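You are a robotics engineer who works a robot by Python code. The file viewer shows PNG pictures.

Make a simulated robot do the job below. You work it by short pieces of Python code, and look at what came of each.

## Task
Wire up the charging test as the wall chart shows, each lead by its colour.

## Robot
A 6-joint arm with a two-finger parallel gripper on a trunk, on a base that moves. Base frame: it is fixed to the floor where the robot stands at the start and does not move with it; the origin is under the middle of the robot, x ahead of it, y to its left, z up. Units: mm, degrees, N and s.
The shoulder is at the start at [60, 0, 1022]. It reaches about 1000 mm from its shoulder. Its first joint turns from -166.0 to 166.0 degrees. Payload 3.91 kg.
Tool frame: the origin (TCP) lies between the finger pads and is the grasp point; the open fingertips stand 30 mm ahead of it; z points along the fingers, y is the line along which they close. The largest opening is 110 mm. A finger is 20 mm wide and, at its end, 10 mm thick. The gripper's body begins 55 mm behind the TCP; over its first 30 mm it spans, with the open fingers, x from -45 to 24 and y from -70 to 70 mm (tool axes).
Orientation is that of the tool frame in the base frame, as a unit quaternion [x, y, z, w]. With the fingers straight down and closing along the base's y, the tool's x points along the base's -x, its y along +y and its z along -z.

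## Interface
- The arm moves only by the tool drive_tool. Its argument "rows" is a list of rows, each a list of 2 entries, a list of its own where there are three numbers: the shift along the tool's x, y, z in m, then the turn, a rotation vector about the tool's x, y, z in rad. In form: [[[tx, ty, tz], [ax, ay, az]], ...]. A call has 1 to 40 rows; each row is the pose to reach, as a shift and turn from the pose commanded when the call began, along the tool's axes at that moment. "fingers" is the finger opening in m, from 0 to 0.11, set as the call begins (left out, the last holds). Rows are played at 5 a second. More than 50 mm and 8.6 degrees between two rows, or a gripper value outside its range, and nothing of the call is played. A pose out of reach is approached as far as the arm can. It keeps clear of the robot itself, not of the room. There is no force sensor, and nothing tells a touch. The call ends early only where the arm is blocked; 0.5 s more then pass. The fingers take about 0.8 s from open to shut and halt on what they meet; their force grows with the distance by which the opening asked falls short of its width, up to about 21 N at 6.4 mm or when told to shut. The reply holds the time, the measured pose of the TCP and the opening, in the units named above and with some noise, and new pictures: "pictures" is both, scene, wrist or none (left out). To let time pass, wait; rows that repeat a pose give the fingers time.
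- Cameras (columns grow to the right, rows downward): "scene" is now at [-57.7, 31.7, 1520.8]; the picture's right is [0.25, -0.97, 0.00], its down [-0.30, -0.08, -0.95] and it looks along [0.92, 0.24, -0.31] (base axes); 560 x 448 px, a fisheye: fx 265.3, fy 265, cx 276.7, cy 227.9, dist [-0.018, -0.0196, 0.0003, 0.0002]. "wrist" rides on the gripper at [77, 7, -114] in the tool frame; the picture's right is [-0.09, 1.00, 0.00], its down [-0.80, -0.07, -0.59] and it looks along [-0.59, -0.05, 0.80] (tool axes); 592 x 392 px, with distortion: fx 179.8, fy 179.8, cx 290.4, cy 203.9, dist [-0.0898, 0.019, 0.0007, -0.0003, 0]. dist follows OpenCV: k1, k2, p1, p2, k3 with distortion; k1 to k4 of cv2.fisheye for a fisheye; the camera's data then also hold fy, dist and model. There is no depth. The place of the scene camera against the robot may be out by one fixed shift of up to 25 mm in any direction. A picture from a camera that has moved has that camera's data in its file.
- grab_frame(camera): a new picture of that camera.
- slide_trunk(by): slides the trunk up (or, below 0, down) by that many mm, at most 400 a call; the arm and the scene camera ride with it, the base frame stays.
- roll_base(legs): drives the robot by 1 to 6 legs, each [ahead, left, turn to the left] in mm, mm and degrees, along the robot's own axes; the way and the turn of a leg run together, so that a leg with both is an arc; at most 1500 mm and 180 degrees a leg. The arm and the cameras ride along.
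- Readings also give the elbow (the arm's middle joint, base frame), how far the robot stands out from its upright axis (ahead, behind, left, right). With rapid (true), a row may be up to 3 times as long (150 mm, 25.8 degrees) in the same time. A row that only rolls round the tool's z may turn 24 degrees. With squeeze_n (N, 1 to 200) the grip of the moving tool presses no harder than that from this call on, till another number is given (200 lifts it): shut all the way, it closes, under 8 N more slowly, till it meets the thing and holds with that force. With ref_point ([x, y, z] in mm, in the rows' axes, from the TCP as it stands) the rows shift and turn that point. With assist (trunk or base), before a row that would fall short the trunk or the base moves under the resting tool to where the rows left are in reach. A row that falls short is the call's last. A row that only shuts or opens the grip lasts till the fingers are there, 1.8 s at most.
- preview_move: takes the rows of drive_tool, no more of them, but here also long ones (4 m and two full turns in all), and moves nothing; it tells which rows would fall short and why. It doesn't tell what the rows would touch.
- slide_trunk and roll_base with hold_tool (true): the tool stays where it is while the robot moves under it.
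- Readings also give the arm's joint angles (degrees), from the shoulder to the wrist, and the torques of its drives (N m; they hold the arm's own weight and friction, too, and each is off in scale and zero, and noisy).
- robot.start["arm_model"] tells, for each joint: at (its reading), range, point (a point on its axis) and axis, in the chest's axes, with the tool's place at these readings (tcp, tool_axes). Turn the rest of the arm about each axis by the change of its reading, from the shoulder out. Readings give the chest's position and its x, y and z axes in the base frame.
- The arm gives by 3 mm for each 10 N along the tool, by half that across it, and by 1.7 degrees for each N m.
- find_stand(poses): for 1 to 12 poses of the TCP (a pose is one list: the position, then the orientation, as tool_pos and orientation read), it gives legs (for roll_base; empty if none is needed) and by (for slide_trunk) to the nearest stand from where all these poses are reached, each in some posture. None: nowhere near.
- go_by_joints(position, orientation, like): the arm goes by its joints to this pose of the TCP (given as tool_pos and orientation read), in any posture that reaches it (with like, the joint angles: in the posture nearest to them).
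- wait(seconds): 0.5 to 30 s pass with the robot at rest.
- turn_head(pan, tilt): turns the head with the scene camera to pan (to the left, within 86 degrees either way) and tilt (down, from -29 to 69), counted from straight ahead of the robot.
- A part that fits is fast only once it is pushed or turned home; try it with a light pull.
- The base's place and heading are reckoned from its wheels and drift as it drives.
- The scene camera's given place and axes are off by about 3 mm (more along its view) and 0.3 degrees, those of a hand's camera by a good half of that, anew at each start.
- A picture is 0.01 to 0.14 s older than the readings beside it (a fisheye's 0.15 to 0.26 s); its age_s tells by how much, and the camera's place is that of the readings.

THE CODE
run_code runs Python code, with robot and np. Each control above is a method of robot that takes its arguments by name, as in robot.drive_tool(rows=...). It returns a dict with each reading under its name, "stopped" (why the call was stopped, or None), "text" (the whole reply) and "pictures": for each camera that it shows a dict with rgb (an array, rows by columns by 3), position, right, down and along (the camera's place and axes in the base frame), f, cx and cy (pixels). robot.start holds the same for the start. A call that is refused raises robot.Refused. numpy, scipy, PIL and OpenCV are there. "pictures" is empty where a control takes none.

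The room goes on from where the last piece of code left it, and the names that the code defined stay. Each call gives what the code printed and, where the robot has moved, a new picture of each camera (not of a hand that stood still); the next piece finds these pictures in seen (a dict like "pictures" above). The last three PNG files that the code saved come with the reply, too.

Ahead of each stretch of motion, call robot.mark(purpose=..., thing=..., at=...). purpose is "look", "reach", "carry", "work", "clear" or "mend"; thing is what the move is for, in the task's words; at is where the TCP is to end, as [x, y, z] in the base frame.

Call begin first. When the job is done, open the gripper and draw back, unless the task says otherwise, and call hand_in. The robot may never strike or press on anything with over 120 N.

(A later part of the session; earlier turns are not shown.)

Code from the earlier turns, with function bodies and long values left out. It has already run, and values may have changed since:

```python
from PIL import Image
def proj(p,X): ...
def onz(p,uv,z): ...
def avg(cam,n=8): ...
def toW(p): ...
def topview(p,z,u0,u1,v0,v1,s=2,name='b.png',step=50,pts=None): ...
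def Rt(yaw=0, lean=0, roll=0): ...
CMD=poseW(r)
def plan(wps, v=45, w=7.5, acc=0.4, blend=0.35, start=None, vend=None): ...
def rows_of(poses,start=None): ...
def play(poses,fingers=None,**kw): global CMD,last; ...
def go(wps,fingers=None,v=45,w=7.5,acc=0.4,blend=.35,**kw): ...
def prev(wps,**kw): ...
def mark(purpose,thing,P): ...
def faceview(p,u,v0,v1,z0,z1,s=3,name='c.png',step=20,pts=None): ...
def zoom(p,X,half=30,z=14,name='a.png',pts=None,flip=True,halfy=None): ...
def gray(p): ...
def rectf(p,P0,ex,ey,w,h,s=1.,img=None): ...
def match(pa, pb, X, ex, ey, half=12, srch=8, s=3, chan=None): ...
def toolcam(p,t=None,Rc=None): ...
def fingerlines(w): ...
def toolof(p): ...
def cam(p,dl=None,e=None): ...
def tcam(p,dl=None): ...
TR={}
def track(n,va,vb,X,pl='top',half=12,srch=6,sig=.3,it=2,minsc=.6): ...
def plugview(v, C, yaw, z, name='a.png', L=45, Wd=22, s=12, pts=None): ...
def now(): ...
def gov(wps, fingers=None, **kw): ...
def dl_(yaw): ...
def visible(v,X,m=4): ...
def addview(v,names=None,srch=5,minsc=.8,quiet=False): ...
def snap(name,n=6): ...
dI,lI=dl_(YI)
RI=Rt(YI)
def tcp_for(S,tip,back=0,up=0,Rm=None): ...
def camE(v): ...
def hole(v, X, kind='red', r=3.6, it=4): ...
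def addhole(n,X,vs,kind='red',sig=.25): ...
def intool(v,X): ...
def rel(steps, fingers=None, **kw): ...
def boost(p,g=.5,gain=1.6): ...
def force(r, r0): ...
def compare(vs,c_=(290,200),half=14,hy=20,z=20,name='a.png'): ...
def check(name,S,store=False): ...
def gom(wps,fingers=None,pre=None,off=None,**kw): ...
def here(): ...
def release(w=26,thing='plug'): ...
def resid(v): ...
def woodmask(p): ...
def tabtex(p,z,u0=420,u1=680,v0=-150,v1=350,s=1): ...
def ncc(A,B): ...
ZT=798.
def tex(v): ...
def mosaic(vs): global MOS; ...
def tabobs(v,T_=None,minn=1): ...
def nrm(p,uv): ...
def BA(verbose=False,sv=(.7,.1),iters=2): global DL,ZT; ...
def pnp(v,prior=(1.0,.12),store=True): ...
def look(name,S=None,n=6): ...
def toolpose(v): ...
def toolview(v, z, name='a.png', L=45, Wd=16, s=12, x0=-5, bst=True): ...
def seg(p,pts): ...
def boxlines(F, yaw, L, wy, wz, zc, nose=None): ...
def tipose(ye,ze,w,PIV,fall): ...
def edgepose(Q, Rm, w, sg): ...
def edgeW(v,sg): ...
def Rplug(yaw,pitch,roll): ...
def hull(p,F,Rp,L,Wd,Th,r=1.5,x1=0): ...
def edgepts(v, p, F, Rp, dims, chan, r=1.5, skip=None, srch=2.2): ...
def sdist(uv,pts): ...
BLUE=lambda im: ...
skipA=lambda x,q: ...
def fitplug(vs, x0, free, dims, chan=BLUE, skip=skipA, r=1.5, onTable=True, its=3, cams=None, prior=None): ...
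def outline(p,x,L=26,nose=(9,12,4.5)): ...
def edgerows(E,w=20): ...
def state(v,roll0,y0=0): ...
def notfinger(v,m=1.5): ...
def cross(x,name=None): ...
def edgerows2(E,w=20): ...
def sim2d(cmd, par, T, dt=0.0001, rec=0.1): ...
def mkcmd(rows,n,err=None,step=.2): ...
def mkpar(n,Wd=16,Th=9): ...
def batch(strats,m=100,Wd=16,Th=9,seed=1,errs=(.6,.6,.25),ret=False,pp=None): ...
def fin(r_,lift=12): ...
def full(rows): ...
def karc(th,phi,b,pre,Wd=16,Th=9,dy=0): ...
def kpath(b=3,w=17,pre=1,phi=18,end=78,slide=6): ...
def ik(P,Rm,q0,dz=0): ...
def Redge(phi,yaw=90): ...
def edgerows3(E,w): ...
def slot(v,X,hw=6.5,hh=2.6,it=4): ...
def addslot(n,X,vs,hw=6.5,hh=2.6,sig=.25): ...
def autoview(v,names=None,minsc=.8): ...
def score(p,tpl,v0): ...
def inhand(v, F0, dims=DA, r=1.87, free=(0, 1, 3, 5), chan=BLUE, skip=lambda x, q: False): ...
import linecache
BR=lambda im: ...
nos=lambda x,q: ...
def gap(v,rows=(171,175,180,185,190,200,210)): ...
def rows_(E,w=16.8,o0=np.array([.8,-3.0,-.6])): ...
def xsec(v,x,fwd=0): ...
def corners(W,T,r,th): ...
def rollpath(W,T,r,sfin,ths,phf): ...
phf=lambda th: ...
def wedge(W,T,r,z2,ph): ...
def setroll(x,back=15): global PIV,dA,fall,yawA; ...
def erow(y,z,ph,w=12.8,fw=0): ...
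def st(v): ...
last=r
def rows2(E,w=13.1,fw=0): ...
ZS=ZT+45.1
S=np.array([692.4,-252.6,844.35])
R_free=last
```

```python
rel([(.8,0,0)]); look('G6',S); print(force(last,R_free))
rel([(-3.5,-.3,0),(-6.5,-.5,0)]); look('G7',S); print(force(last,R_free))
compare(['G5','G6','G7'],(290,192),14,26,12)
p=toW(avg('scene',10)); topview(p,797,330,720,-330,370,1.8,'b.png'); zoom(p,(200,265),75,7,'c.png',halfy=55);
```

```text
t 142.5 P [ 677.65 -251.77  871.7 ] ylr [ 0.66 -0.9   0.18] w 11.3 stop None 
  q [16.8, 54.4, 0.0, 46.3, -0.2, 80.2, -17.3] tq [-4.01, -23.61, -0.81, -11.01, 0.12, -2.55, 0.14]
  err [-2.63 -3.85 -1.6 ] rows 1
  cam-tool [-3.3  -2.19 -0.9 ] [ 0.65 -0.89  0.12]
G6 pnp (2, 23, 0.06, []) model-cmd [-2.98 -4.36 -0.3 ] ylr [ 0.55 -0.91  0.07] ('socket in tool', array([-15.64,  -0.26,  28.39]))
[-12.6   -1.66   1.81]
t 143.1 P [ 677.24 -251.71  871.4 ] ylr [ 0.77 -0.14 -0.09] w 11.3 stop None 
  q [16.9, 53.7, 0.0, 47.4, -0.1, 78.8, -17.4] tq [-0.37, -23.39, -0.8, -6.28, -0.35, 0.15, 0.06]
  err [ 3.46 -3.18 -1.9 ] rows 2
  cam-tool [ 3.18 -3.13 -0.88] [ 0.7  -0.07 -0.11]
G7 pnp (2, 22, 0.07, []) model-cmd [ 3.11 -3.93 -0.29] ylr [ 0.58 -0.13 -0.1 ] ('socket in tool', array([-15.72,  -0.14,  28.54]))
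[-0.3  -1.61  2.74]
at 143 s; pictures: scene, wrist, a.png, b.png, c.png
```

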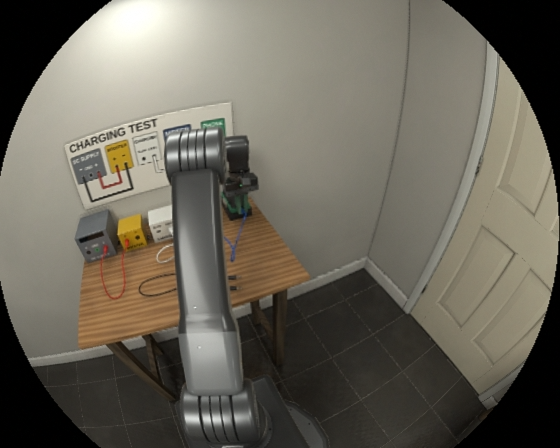

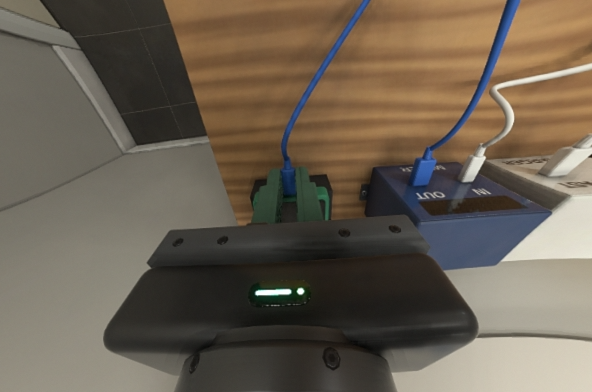

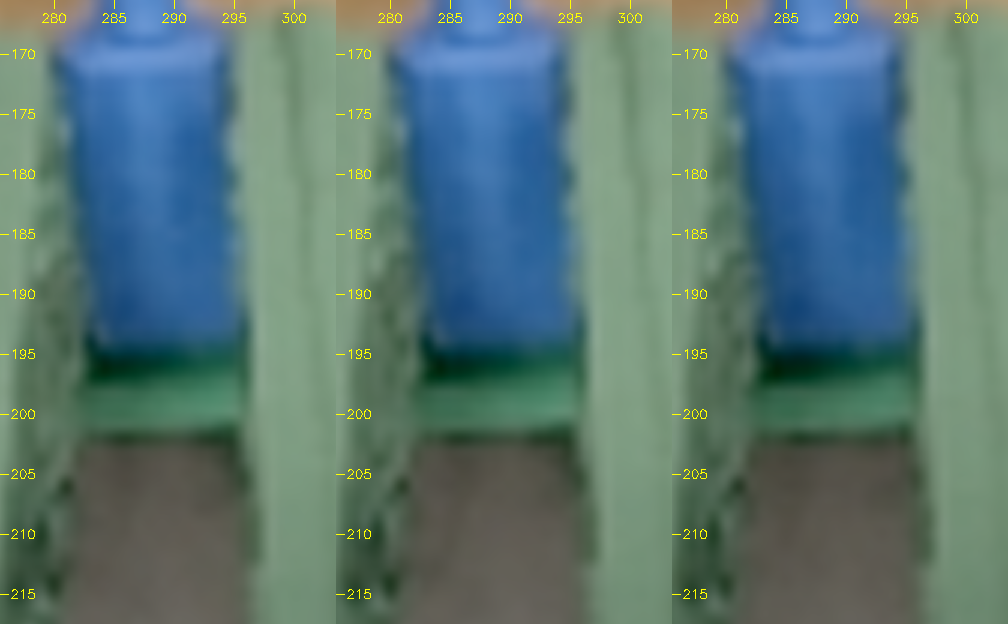

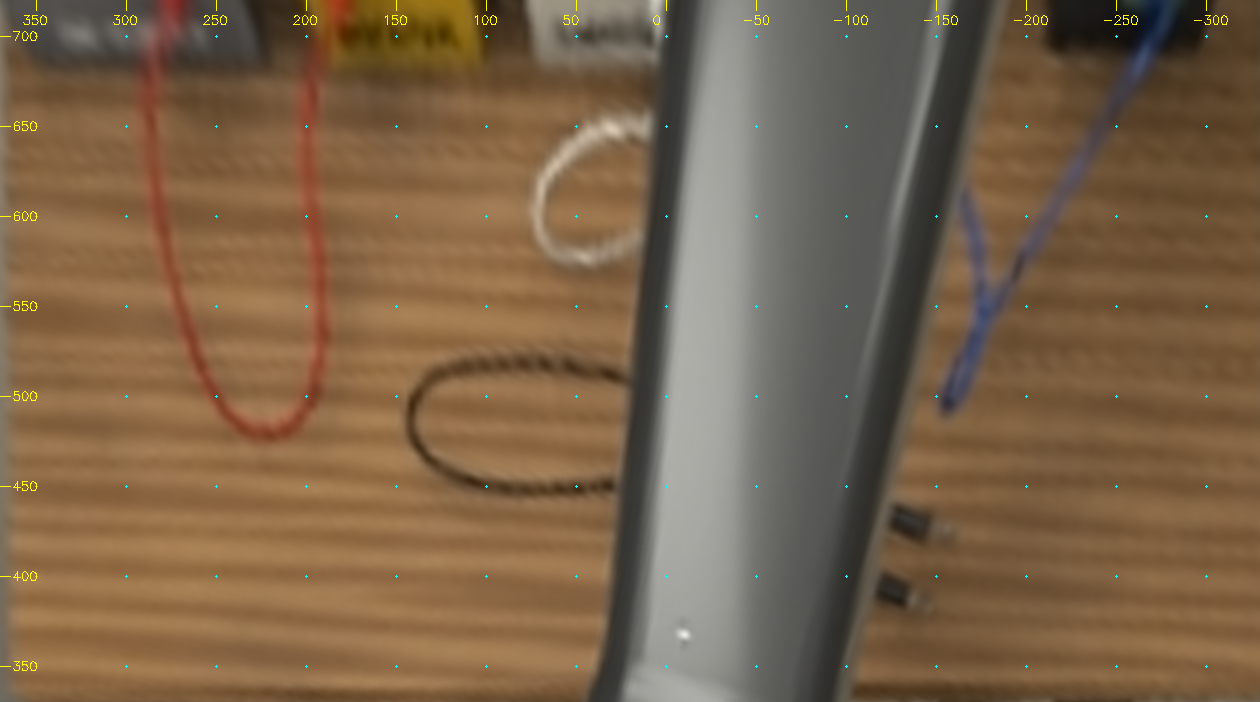

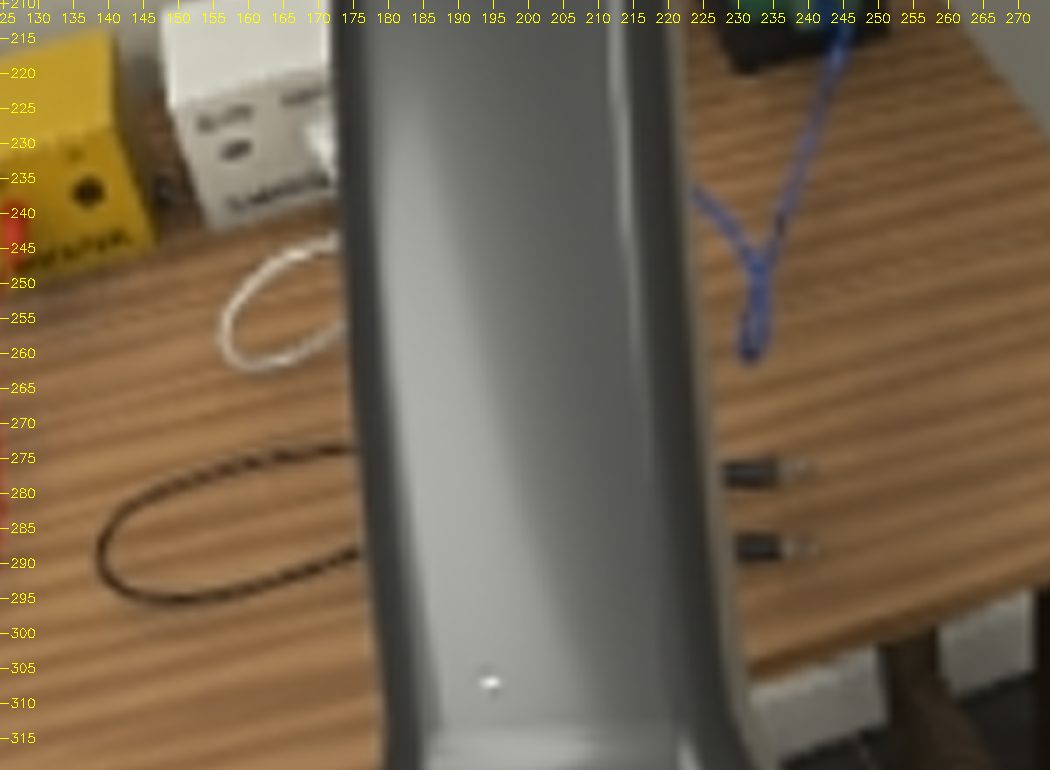

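```python
OFF=np.array([1.9,-3.3,-.4])
P0=here()
mark('clear','blue USB-C plug in PHONE',P0+[-2,0,52])
release(26)
Pm=np.array([500,-215,945.])
mark('reach','black lead, first plug',[436,-130,ZT+32])
r=gom([(P0+[-2,0,52],RI),(P0+[-45,0,80],Rt(-12)),(Pm,Rt(-65))])
look('H0')
topview(camE('H0'),ZT+5,340,720,-340,40,2.6,'b.png')
p=toW(avg('scene',10)); PSC=p; zoom(p,(215,250),60,8,'c.png',halfy=50);
```

```text
t 143.9 P [ 676.55 -252.07  872.7 ] ylr [ 1.24 -0.    0.  ] w 25.4 stop None 
  q [16.9, 53.5, 0.0, 47.8, 0.0, 78.6, -18.0] tq [0.36, -24.81, -0.65, -7.71, -0.91, 0.15, 0.08]
  err [ 2.77 -3.55 -0.6 ] rows 1
t 146.8 P [ 500.07 -214.07  944.  ] ylr [-65.01  -0.13   0.32] w 25.4 stop None 
  q [18.8, 27.5, 0.0, 80.2, 0.3, 72.1, 46.3] tq [0.77, -16.83, -0.8, -7.12, -0.86, 0.15, 0.03]
  err [ 1.97 -2.37 -1.4 ] rows 13
H0 pnp (5, 32, 0.07, ['bk2']) model-cmd [ 1.18 -3.43 -0.47] ylr [-65.06  -0.02   0.3 ]
at 147 s; pictures: scene, wrist, b.png, c.png
```

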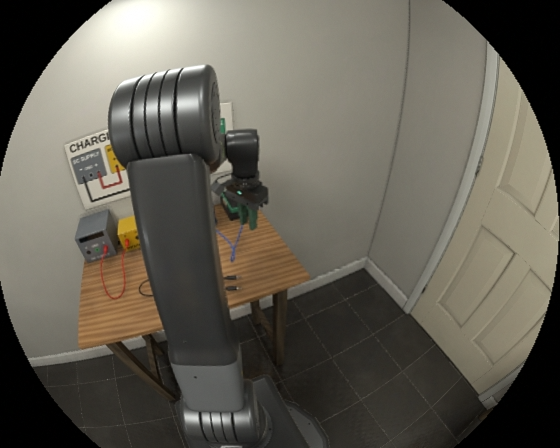

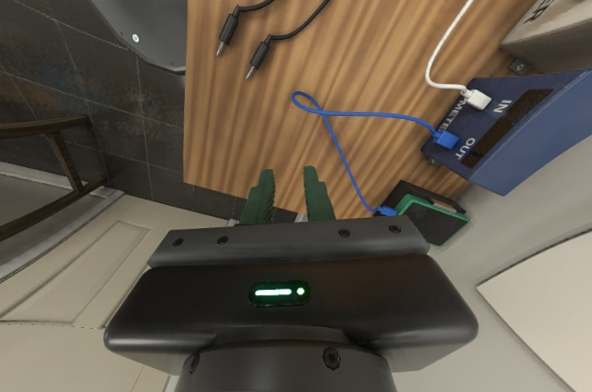

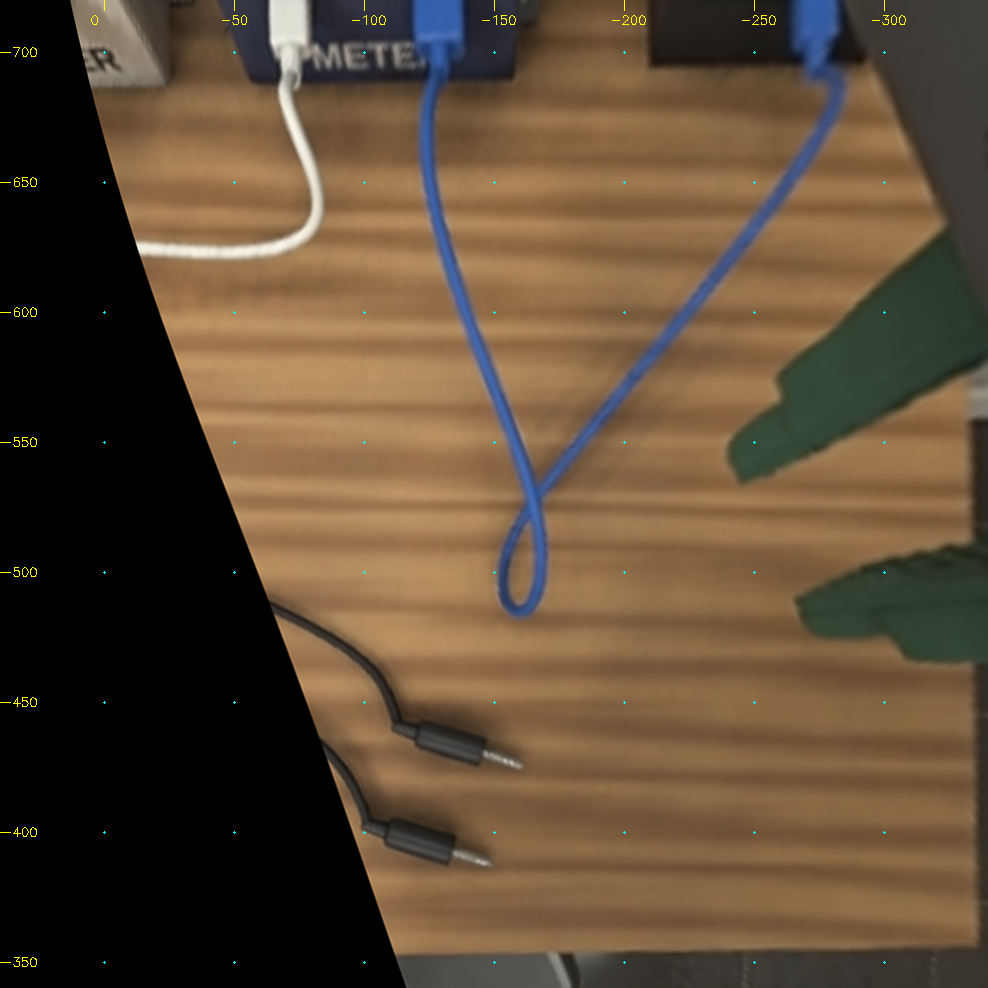

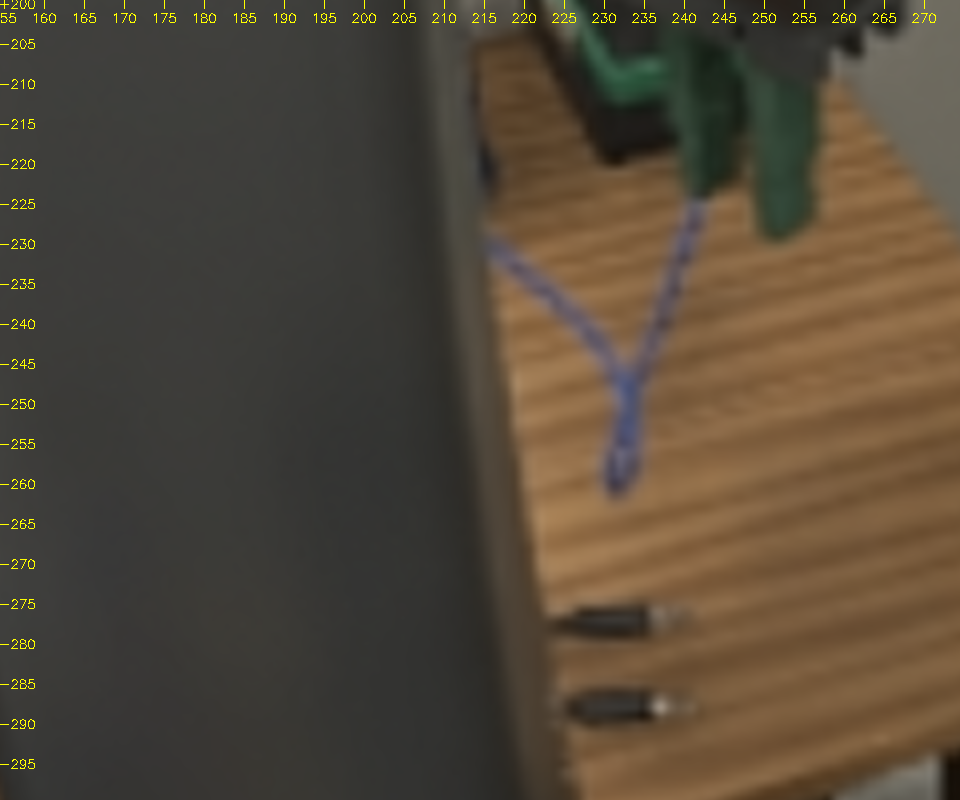

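```python
for v in ('F3','F7','F4','H0'): pnp(v)
DK=lambda im:255-im[...,0]*1.2
side=lambda x,q:x[0]<-20 or x[0]>-6
vs=['D0','D1','F2','F3','F7','H0']
K1,E1_=fitplug(vs,[430.5,-145,804.8,-104.5,0,0],[0,3,6,7,8][:2],(26,11,11),chan=DK,skip=side,r=5.45)
K2,E2_=fitplug(vs,[392.5,-134,804.8,-105,0,0],[0,3],(26,11,11),chan=DK,skip=side,r=5.45)
ims=[np.hstack([plugview(boost(camE(v),.7,1.3),K[:3],K[3],ZT+5.5,None,L=40,Wd=12,s=10) for K in (K1,K2)]) for v in ('D0','F3','F7','H0')]
Image.fromarray(np.vstack(ims)).save('a.png')
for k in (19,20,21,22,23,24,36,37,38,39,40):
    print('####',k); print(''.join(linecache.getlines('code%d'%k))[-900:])
```

```text
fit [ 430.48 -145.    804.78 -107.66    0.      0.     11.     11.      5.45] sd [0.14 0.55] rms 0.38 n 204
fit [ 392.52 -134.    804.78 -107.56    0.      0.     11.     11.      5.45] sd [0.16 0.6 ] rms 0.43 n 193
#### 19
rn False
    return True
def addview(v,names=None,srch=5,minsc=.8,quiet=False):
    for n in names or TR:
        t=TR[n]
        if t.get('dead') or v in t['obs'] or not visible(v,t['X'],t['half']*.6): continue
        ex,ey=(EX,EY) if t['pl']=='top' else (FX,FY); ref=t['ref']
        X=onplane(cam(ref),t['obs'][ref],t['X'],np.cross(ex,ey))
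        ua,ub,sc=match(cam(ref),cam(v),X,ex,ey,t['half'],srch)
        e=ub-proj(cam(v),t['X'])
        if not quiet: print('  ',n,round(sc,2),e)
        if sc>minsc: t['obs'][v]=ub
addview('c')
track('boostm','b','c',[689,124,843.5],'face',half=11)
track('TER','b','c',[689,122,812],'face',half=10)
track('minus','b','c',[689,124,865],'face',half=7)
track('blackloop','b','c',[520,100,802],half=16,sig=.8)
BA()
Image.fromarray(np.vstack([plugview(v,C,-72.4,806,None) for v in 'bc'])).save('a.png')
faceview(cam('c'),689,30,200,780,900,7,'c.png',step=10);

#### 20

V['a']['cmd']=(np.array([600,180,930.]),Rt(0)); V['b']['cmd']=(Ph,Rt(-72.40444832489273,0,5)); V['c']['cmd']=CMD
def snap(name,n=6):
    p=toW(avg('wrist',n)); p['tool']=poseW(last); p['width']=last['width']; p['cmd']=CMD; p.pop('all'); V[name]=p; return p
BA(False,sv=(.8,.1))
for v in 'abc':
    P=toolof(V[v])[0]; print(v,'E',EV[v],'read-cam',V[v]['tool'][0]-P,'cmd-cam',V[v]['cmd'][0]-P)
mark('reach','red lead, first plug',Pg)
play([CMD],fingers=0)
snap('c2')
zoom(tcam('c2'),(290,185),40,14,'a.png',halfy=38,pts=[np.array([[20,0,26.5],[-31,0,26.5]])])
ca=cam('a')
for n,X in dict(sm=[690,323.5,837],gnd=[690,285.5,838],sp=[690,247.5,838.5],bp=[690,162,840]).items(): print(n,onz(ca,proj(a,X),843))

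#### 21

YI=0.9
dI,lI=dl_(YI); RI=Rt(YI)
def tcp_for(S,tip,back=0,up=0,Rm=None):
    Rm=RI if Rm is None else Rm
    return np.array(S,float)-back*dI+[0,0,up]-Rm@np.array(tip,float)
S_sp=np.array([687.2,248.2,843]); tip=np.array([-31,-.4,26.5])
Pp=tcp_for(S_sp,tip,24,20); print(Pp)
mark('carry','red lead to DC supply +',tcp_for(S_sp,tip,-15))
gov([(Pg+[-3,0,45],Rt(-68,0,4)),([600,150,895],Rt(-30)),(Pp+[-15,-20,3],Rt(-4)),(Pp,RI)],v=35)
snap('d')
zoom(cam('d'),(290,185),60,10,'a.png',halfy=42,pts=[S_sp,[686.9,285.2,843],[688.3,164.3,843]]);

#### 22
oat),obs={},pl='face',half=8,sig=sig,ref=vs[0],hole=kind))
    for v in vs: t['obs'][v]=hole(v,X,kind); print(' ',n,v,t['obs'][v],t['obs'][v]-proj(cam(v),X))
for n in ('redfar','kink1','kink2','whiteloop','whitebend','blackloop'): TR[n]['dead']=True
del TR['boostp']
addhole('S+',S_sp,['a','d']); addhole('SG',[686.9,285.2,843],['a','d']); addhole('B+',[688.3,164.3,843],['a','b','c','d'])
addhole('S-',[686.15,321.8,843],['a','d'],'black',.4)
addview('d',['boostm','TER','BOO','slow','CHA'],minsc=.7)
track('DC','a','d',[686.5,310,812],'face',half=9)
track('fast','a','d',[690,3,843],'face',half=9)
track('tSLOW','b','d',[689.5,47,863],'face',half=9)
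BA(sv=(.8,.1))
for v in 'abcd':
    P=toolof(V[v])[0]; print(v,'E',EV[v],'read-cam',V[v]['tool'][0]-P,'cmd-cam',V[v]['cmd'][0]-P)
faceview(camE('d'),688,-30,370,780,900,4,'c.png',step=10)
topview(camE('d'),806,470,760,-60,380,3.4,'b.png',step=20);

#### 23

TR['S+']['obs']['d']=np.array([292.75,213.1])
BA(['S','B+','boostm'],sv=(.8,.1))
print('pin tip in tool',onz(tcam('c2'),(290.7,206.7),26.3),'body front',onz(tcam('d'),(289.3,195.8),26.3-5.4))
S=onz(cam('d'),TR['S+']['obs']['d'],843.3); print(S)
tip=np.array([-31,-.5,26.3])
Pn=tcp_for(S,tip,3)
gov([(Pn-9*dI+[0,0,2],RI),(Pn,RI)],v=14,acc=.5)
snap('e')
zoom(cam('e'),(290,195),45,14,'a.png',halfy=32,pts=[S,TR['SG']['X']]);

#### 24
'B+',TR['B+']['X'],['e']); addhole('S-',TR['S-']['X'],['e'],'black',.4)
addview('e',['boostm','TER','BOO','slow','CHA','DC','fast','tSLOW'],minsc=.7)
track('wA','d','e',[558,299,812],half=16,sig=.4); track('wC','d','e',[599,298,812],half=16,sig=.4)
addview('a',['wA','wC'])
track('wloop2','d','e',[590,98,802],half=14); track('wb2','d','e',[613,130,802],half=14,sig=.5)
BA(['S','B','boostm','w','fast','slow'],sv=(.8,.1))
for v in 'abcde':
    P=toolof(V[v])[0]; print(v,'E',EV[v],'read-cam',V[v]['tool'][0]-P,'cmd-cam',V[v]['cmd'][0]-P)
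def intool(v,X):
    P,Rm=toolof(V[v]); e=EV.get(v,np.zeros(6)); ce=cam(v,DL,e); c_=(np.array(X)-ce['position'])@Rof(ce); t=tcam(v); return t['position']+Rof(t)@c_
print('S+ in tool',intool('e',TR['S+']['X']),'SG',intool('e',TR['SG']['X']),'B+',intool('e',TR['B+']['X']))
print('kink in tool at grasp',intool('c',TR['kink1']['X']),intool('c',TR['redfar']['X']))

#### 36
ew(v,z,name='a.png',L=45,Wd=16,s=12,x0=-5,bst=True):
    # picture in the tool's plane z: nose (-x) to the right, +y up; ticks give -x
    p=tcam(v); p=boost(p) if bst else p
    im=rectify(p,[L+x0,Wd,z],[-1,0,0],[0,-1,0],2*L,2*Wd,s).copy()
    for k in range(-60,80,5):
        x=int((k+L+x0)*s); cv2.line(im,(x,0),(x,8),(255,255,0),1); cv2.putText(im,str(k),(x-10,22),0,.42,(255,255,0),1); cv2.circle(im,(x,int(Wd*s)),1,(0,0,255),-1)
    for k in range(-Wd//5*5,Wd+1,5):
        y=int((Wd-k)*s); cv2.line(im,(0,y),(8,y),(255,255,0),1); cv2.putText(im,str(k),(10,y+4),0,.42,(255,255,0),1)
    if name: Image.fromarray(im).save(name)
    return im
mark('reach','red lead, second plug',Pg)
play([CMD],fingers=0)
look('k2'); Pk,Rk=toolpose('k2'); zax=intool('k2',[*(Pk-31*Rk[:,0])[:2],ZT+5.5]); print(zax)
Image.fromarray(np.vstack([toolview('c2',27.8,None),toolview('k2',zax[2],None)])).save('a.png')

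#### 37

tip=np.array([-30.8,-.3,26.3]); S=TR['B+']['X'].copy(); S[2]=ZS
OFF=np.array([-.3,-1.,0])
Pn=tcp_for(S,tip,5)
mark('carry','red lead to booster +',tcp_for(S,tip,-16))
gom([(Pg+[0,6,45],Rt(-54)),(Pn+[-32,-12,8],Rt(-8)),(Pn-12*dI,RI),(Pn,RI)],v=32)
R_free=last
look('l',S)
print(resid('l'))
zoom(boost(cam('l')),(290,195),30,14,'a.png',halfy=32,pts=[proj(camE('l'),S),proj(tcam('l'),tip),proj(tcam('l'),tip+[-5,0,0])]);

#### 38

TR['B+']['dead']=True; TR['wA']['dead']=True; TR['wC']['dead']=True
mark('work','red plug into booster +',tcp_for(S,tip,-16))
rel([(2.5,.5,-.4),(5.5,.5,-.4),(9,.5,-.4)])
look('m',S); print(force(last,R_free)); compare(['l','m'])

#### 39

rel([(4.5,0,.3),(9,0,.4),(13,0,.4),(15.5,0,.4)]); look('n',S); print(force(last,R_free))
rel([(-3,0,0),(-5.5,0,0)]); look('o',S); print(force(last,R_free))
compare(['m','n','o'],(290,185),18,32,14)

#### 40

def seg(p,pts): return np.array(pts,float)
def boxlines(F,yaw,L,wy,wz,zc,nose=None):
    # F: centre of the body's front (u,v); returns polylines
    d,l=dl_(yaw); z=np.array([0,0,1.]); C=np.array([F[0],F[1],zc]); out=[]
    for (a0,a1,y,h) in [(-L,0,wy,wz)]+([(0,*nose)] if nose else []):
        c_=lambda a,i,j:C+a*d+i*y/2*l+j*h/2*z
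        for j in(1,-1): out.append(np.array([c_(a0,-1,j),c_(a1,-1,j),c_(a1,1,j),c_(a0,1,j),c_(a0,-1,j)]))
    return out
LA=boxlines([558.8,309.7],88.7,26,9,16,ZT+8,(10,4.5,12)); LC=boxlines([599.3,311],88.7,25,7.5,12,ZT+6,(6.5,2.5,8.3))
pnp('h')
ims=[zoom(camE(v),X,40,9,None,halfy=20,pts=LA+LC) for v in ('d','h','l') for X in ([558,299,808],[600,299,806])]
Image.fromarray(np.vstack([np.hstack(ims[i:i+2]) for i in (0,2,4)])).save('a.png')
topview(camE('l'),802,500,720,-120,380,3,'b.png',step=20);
at 147 s; pictures: a.png
```

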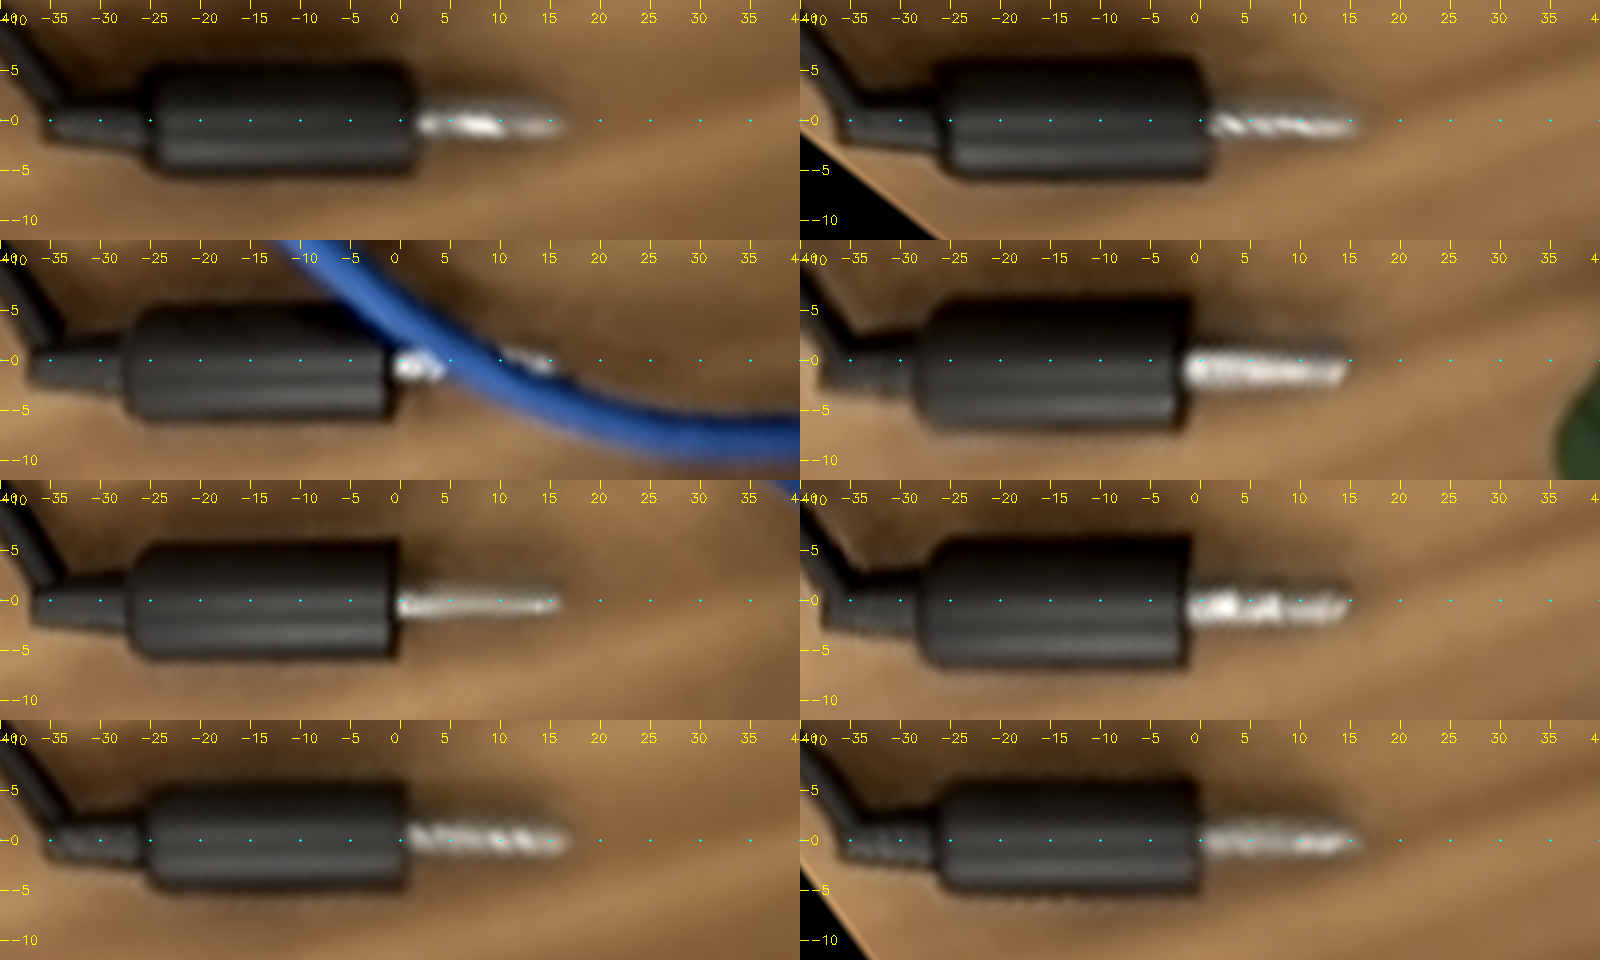

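```python
d,l=dl_(-107.6); Pg=np.array([430.5,-145.0,ZT+32.6])-14.7*d+.3*l
OFF=np.array([1.5,-3.2,-.4])
mark('reach','black lead, first plug',Pg)
gom([(Pg+[8,-12,62],Rt(-103)),(Pg+[0,0,22],Rt(-107.6)),(Pg,Rt(-107.6))],v=32,acc=.4)
TR['bk3']['dead']=True
look('H1'); print(resid('H1'),toolpose('H1')[0]-Pg, intool('H1',np.array([430.5,-145,ZT+5.5])+16.3*d))
toolview('H1',intool('H1',[430.5,-145,ZT+5.5])[2],'a.png',Wd=24);
```

```text
t 149.1 P [ 435.06 -128.28  832.3 ] ylr [-107.36    0.15   -0.17] w 25.4 stop None 
  q [10.0, 26.5, 0.0, 104.1, -0.2, 49.4, 97.6] tq [0.52, -14.65, -0.86, -5.0, -0.69, 0.02, 0.07]
  err [ 1.33 -0.4   0.02] rows 10
H1 pnp (0, 21, 0.1, []) model-cmd [-0.16 -2.64  0.01] ylr [-107.38    0.15   -0.08] 
{} [-1.67  0.52  0.43] [-30.92   1.36  27.61]
at 149 s; pictures: scene, wrist, a.png
```

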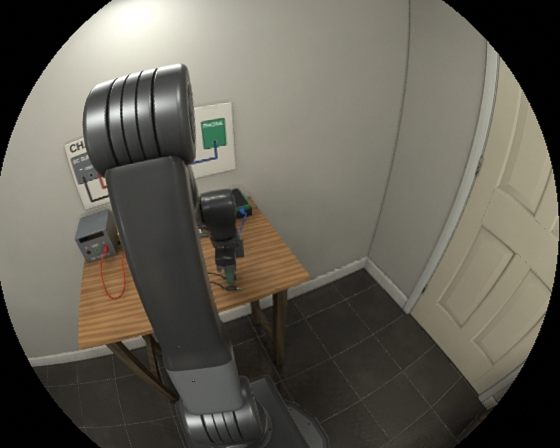

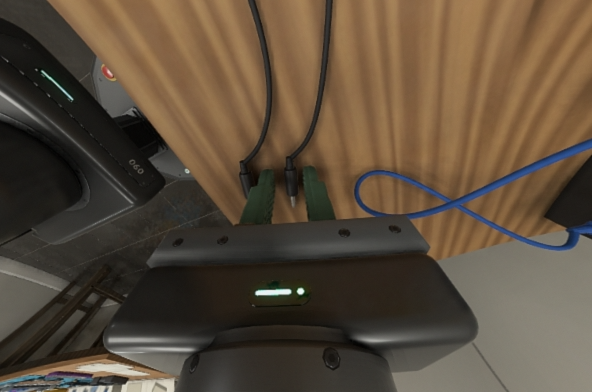

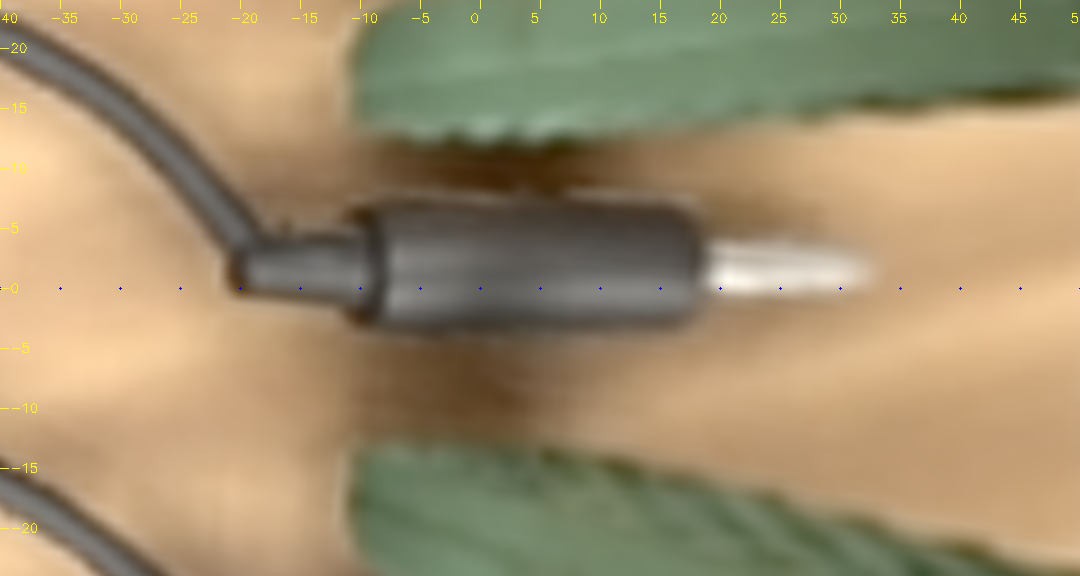

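```python
play([(CMD[0]+1.8*l+[0,0,-.6],CMD[1]),(CMD[0]+1.8*l+[0,0,-.6],CMD[1])],fingers=0)
if last['width']>12.5: last=robot.wait(seconds=.6); print(last['width'])
look('H2'); Pk,Rk=toolpose('H2'); zax=intool('H2',[*(Pk-31*Rk[:,0])[:2],ZT+5.5]); print(zax)
Image.fromarray(np.vstack([toolview('k2',26.3,None),toolview('H2',zax[2],None)])).save('a.png')
print({n:TR[n]['X'] for n in ('S-','SG','S+','B+','boostm')},ZS)
for v in ('d','e','l','o'): print(v,[ (n,np.round(onz(camE(v),TR[n]['obs'][v],ZS),1)) for n in ('S-','SG') if v in TR[n]['obs']])
```

```text
t 150.5 P [ 436.33 -130.2   832.1 ] ylr [-107.84    0.16   -0.17] w 10.5 stop None 
  q [10.1, 26.9, 0.0, 103.6, -0.1, 49.5, 97.9] tq [0.46, -12.0, -0.91, -4.85, -0.5, -0.21, 0.08]
  err [ 0.88 -1.78  0.42] rows 2
H2 pnp (1, 18, 0.13, []) model-cmd [ 0.73 -0.69 -0.28] ylr [-107.73   -0.01   -0.02] 
[-30.99   0.01  26.49]
{'S-': array([684.21, 320.49, 844.52]), 'SG': array([684.81, 284.48, 844.43]), 'S+': array([685.91, 248.21, 843.76]), 'B+': array([686.59, 164.06, 844.37]), 'boostm': array([687.42, 124.38, 844.84])} 844.3789941268045
d [('S-', array([684.5, 320.5, 844.4])), ('SG', array([685. , 284.5, 844.4]))]
e [('S-', array([684.3, 320.6, 844.4])), ('SG', array([685. , 284.6, 844.4]))]
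l [('SG', array([684.8, 284.4, 844.4]))]
o [('SG', array([684.9, 284.4, 844.4]))]
at 151 s; pictures: scene, wrist, a.png
```

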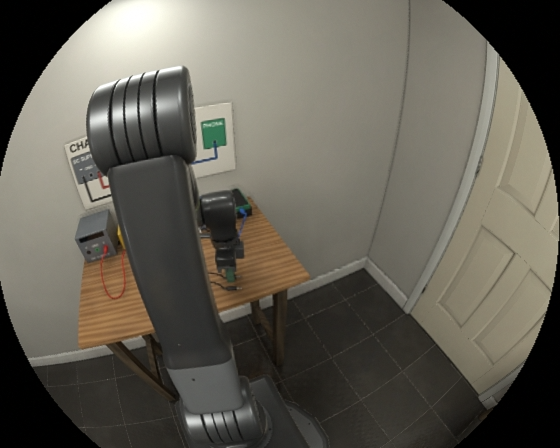

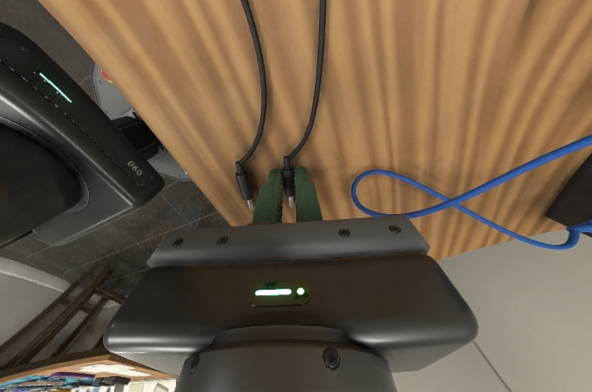

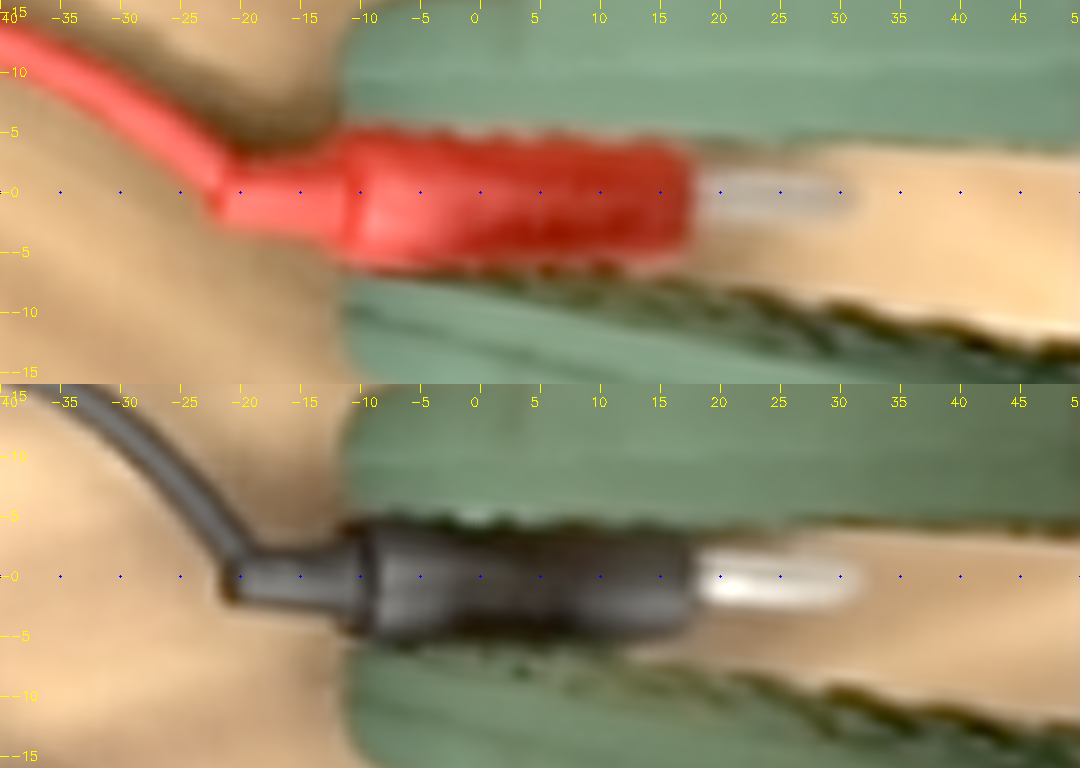

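```python
tip=np.array([-31.2,-.25,26.6]); S=np.array([684.35,320.55,ZS])
for n in ('bk2','bk3'): TR[n]['dead']=True
OFF=np.array([.5,-2.0,-.2])
mark('carry','black lead to DC supply minus',tcp_for(S,tip,-16))
P0=here()
wp=[(P0+[1,1,32],Rt(-104)),([500,-70,905],Rt(-62)),([535,70,908],Rt(-15)),([525,225,900],Rt(8))]
prev(wp,v=36); gom(wp,v=36)
look('H3')
p=toW(avg('scene',6)); topview(p,797,330,720,-330,370,1.8,'b.png'); topview(camE('H3'),ZT+3,330,700,-100,370,2.4,'a.png');
```

```text
every row is in reach
t 155.5 P [525.54 224.9  898.6 ] ylr [ 7.72 -0.11  0.03] w 10.5 stop None 
  q [-32.7, 33.4, 0.0, 79.0, 0.1, 67.6, 25.0] tq [0.43, -18.56, -0.84, -6.64, -0.76, 0.02, 0.07]
  err [ 1.04 -2.1  -1.6 ] rows 20
H3 pnp (3, 54, 0.1, []) model-cmd [ 0.96 -2.25  0.24] ylr [ 7.72 -0.09  0.03]
at 156 s; pictures: scene, wrist, b.png, a.png
```

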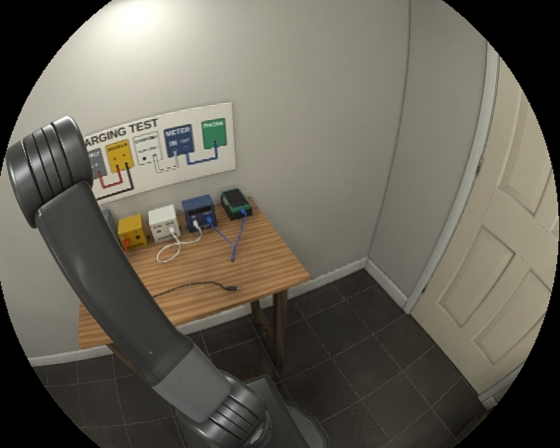

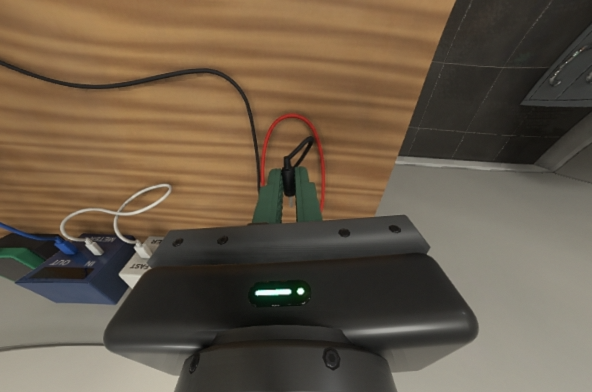

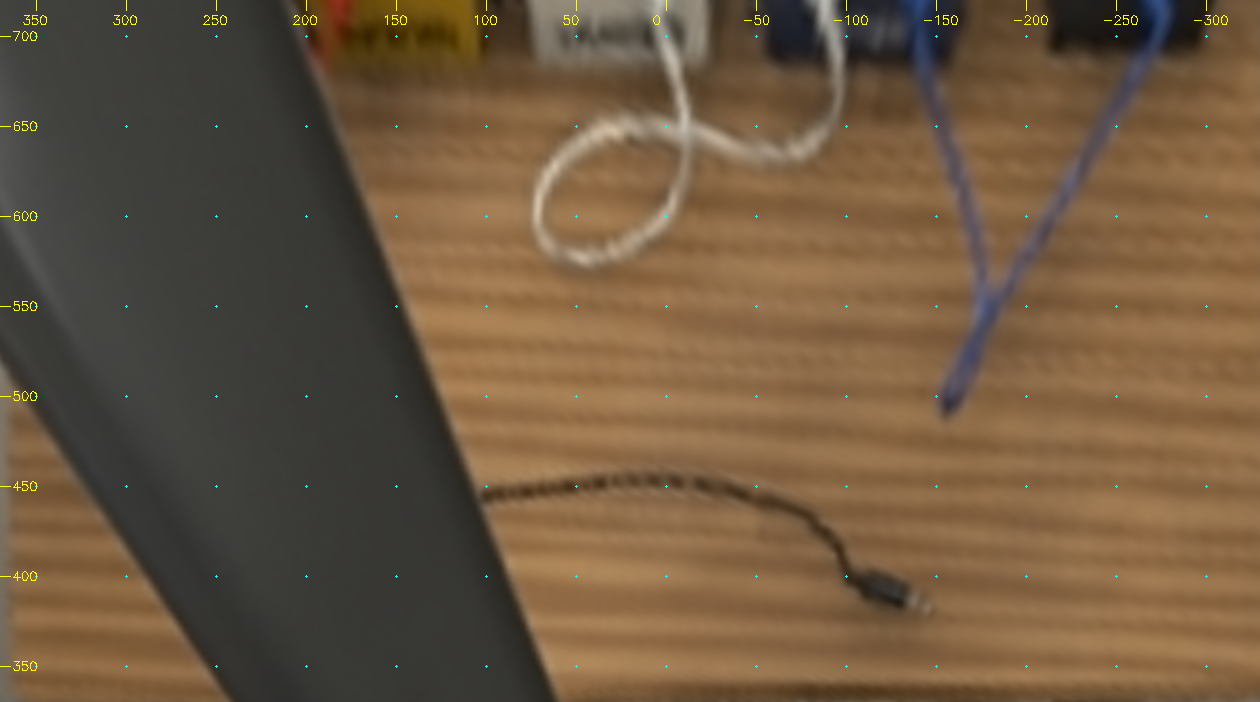

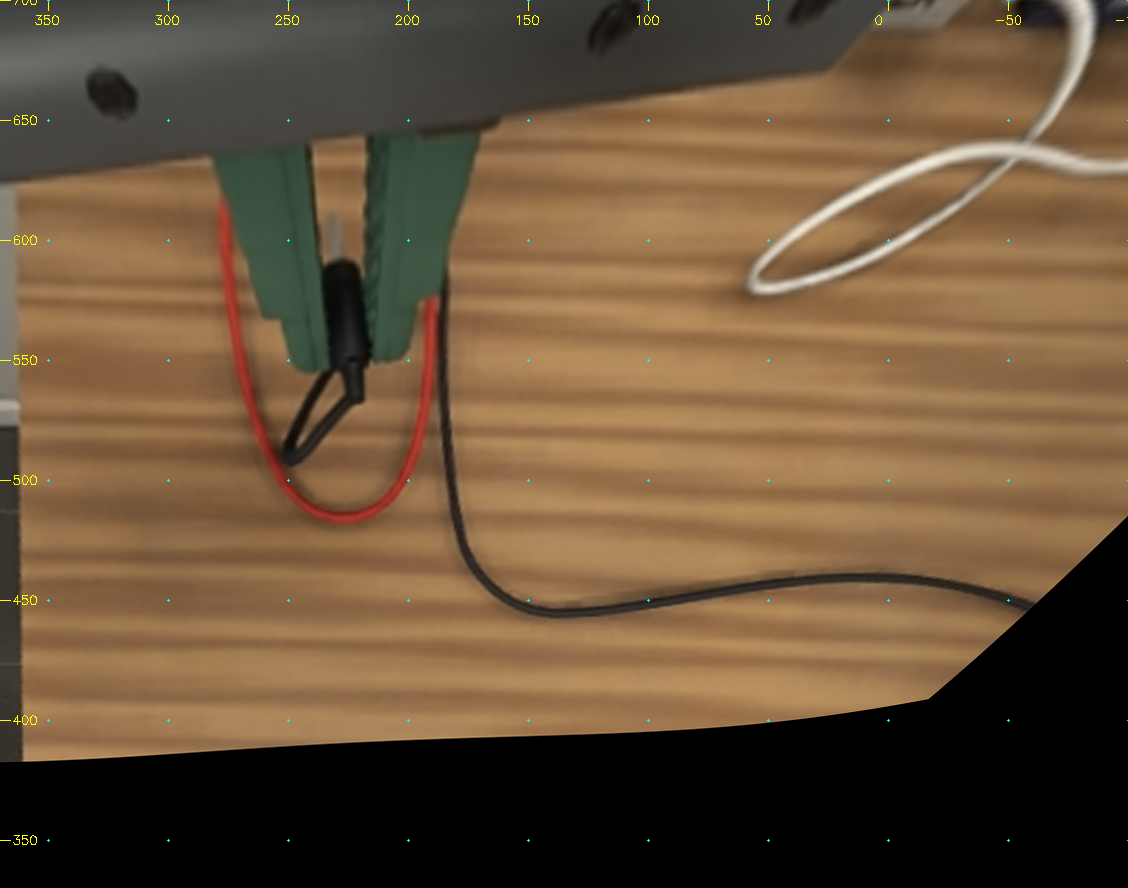

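```python
OFF=np.array([.7,-2.0,.1]); Pn=tcp_for(S,tip,5)
wp=[([535,300,895],Rt(8)),([590,321,880],Rt(2)),(Pn-18*dI+[0,0,1],RI),(Pn,RI)]
prev(wp,v=32); gom(wp,v=32); R_free=last
look('H4',S); print(resid('H4'))
zoom(boost(cam('H4')),(290,197),26,16,'a.png',halfy=30,pts=[proj(camE('H4'),S),proj(tcam('H4'),tip),proj(tcam('H4'),tip+[-5,0,0])]);
faceview(boost(camE('H4'),.6,1.7),684.5,230,370,800,890,7,'b.png',step=10);
```

```text
every row is in reach
t 157.6 P [649.72 320.53 869.5 ] ylr [ 1.02 -0.22  0.05] w 10.5 stop None 
  q [-33.8, 54.1, 0.0, 47.1, 0.1, 78.7, 32.9] tq [0.09, -26.38, -0.88, -7.24, -0.84, -0.04, 0.04]
  err [ 2.27 -1.7  -1.38] rows 9
H4 pnp (7, 25, 0.1, []) model-cmd [ 2.31 -2.3  -0.46] ylr [ 0.93 -0.11  0.12] ('socket in tool', array([-34.72,   0.14,  25.92]))
{'BOO': [0.0, -0.0], 'CHA': [0.2, -0.0], 'boostm': [0.1, -0.0], 'minus': [0.0, -0.1], 'tSLOW': [-0.0, 0.1], 'SLOW': [-0.1, 0.0], 'GER': [-0.2, -0.1]}
at 158 s; pictures: scene, wrist, a.png, b.png
```

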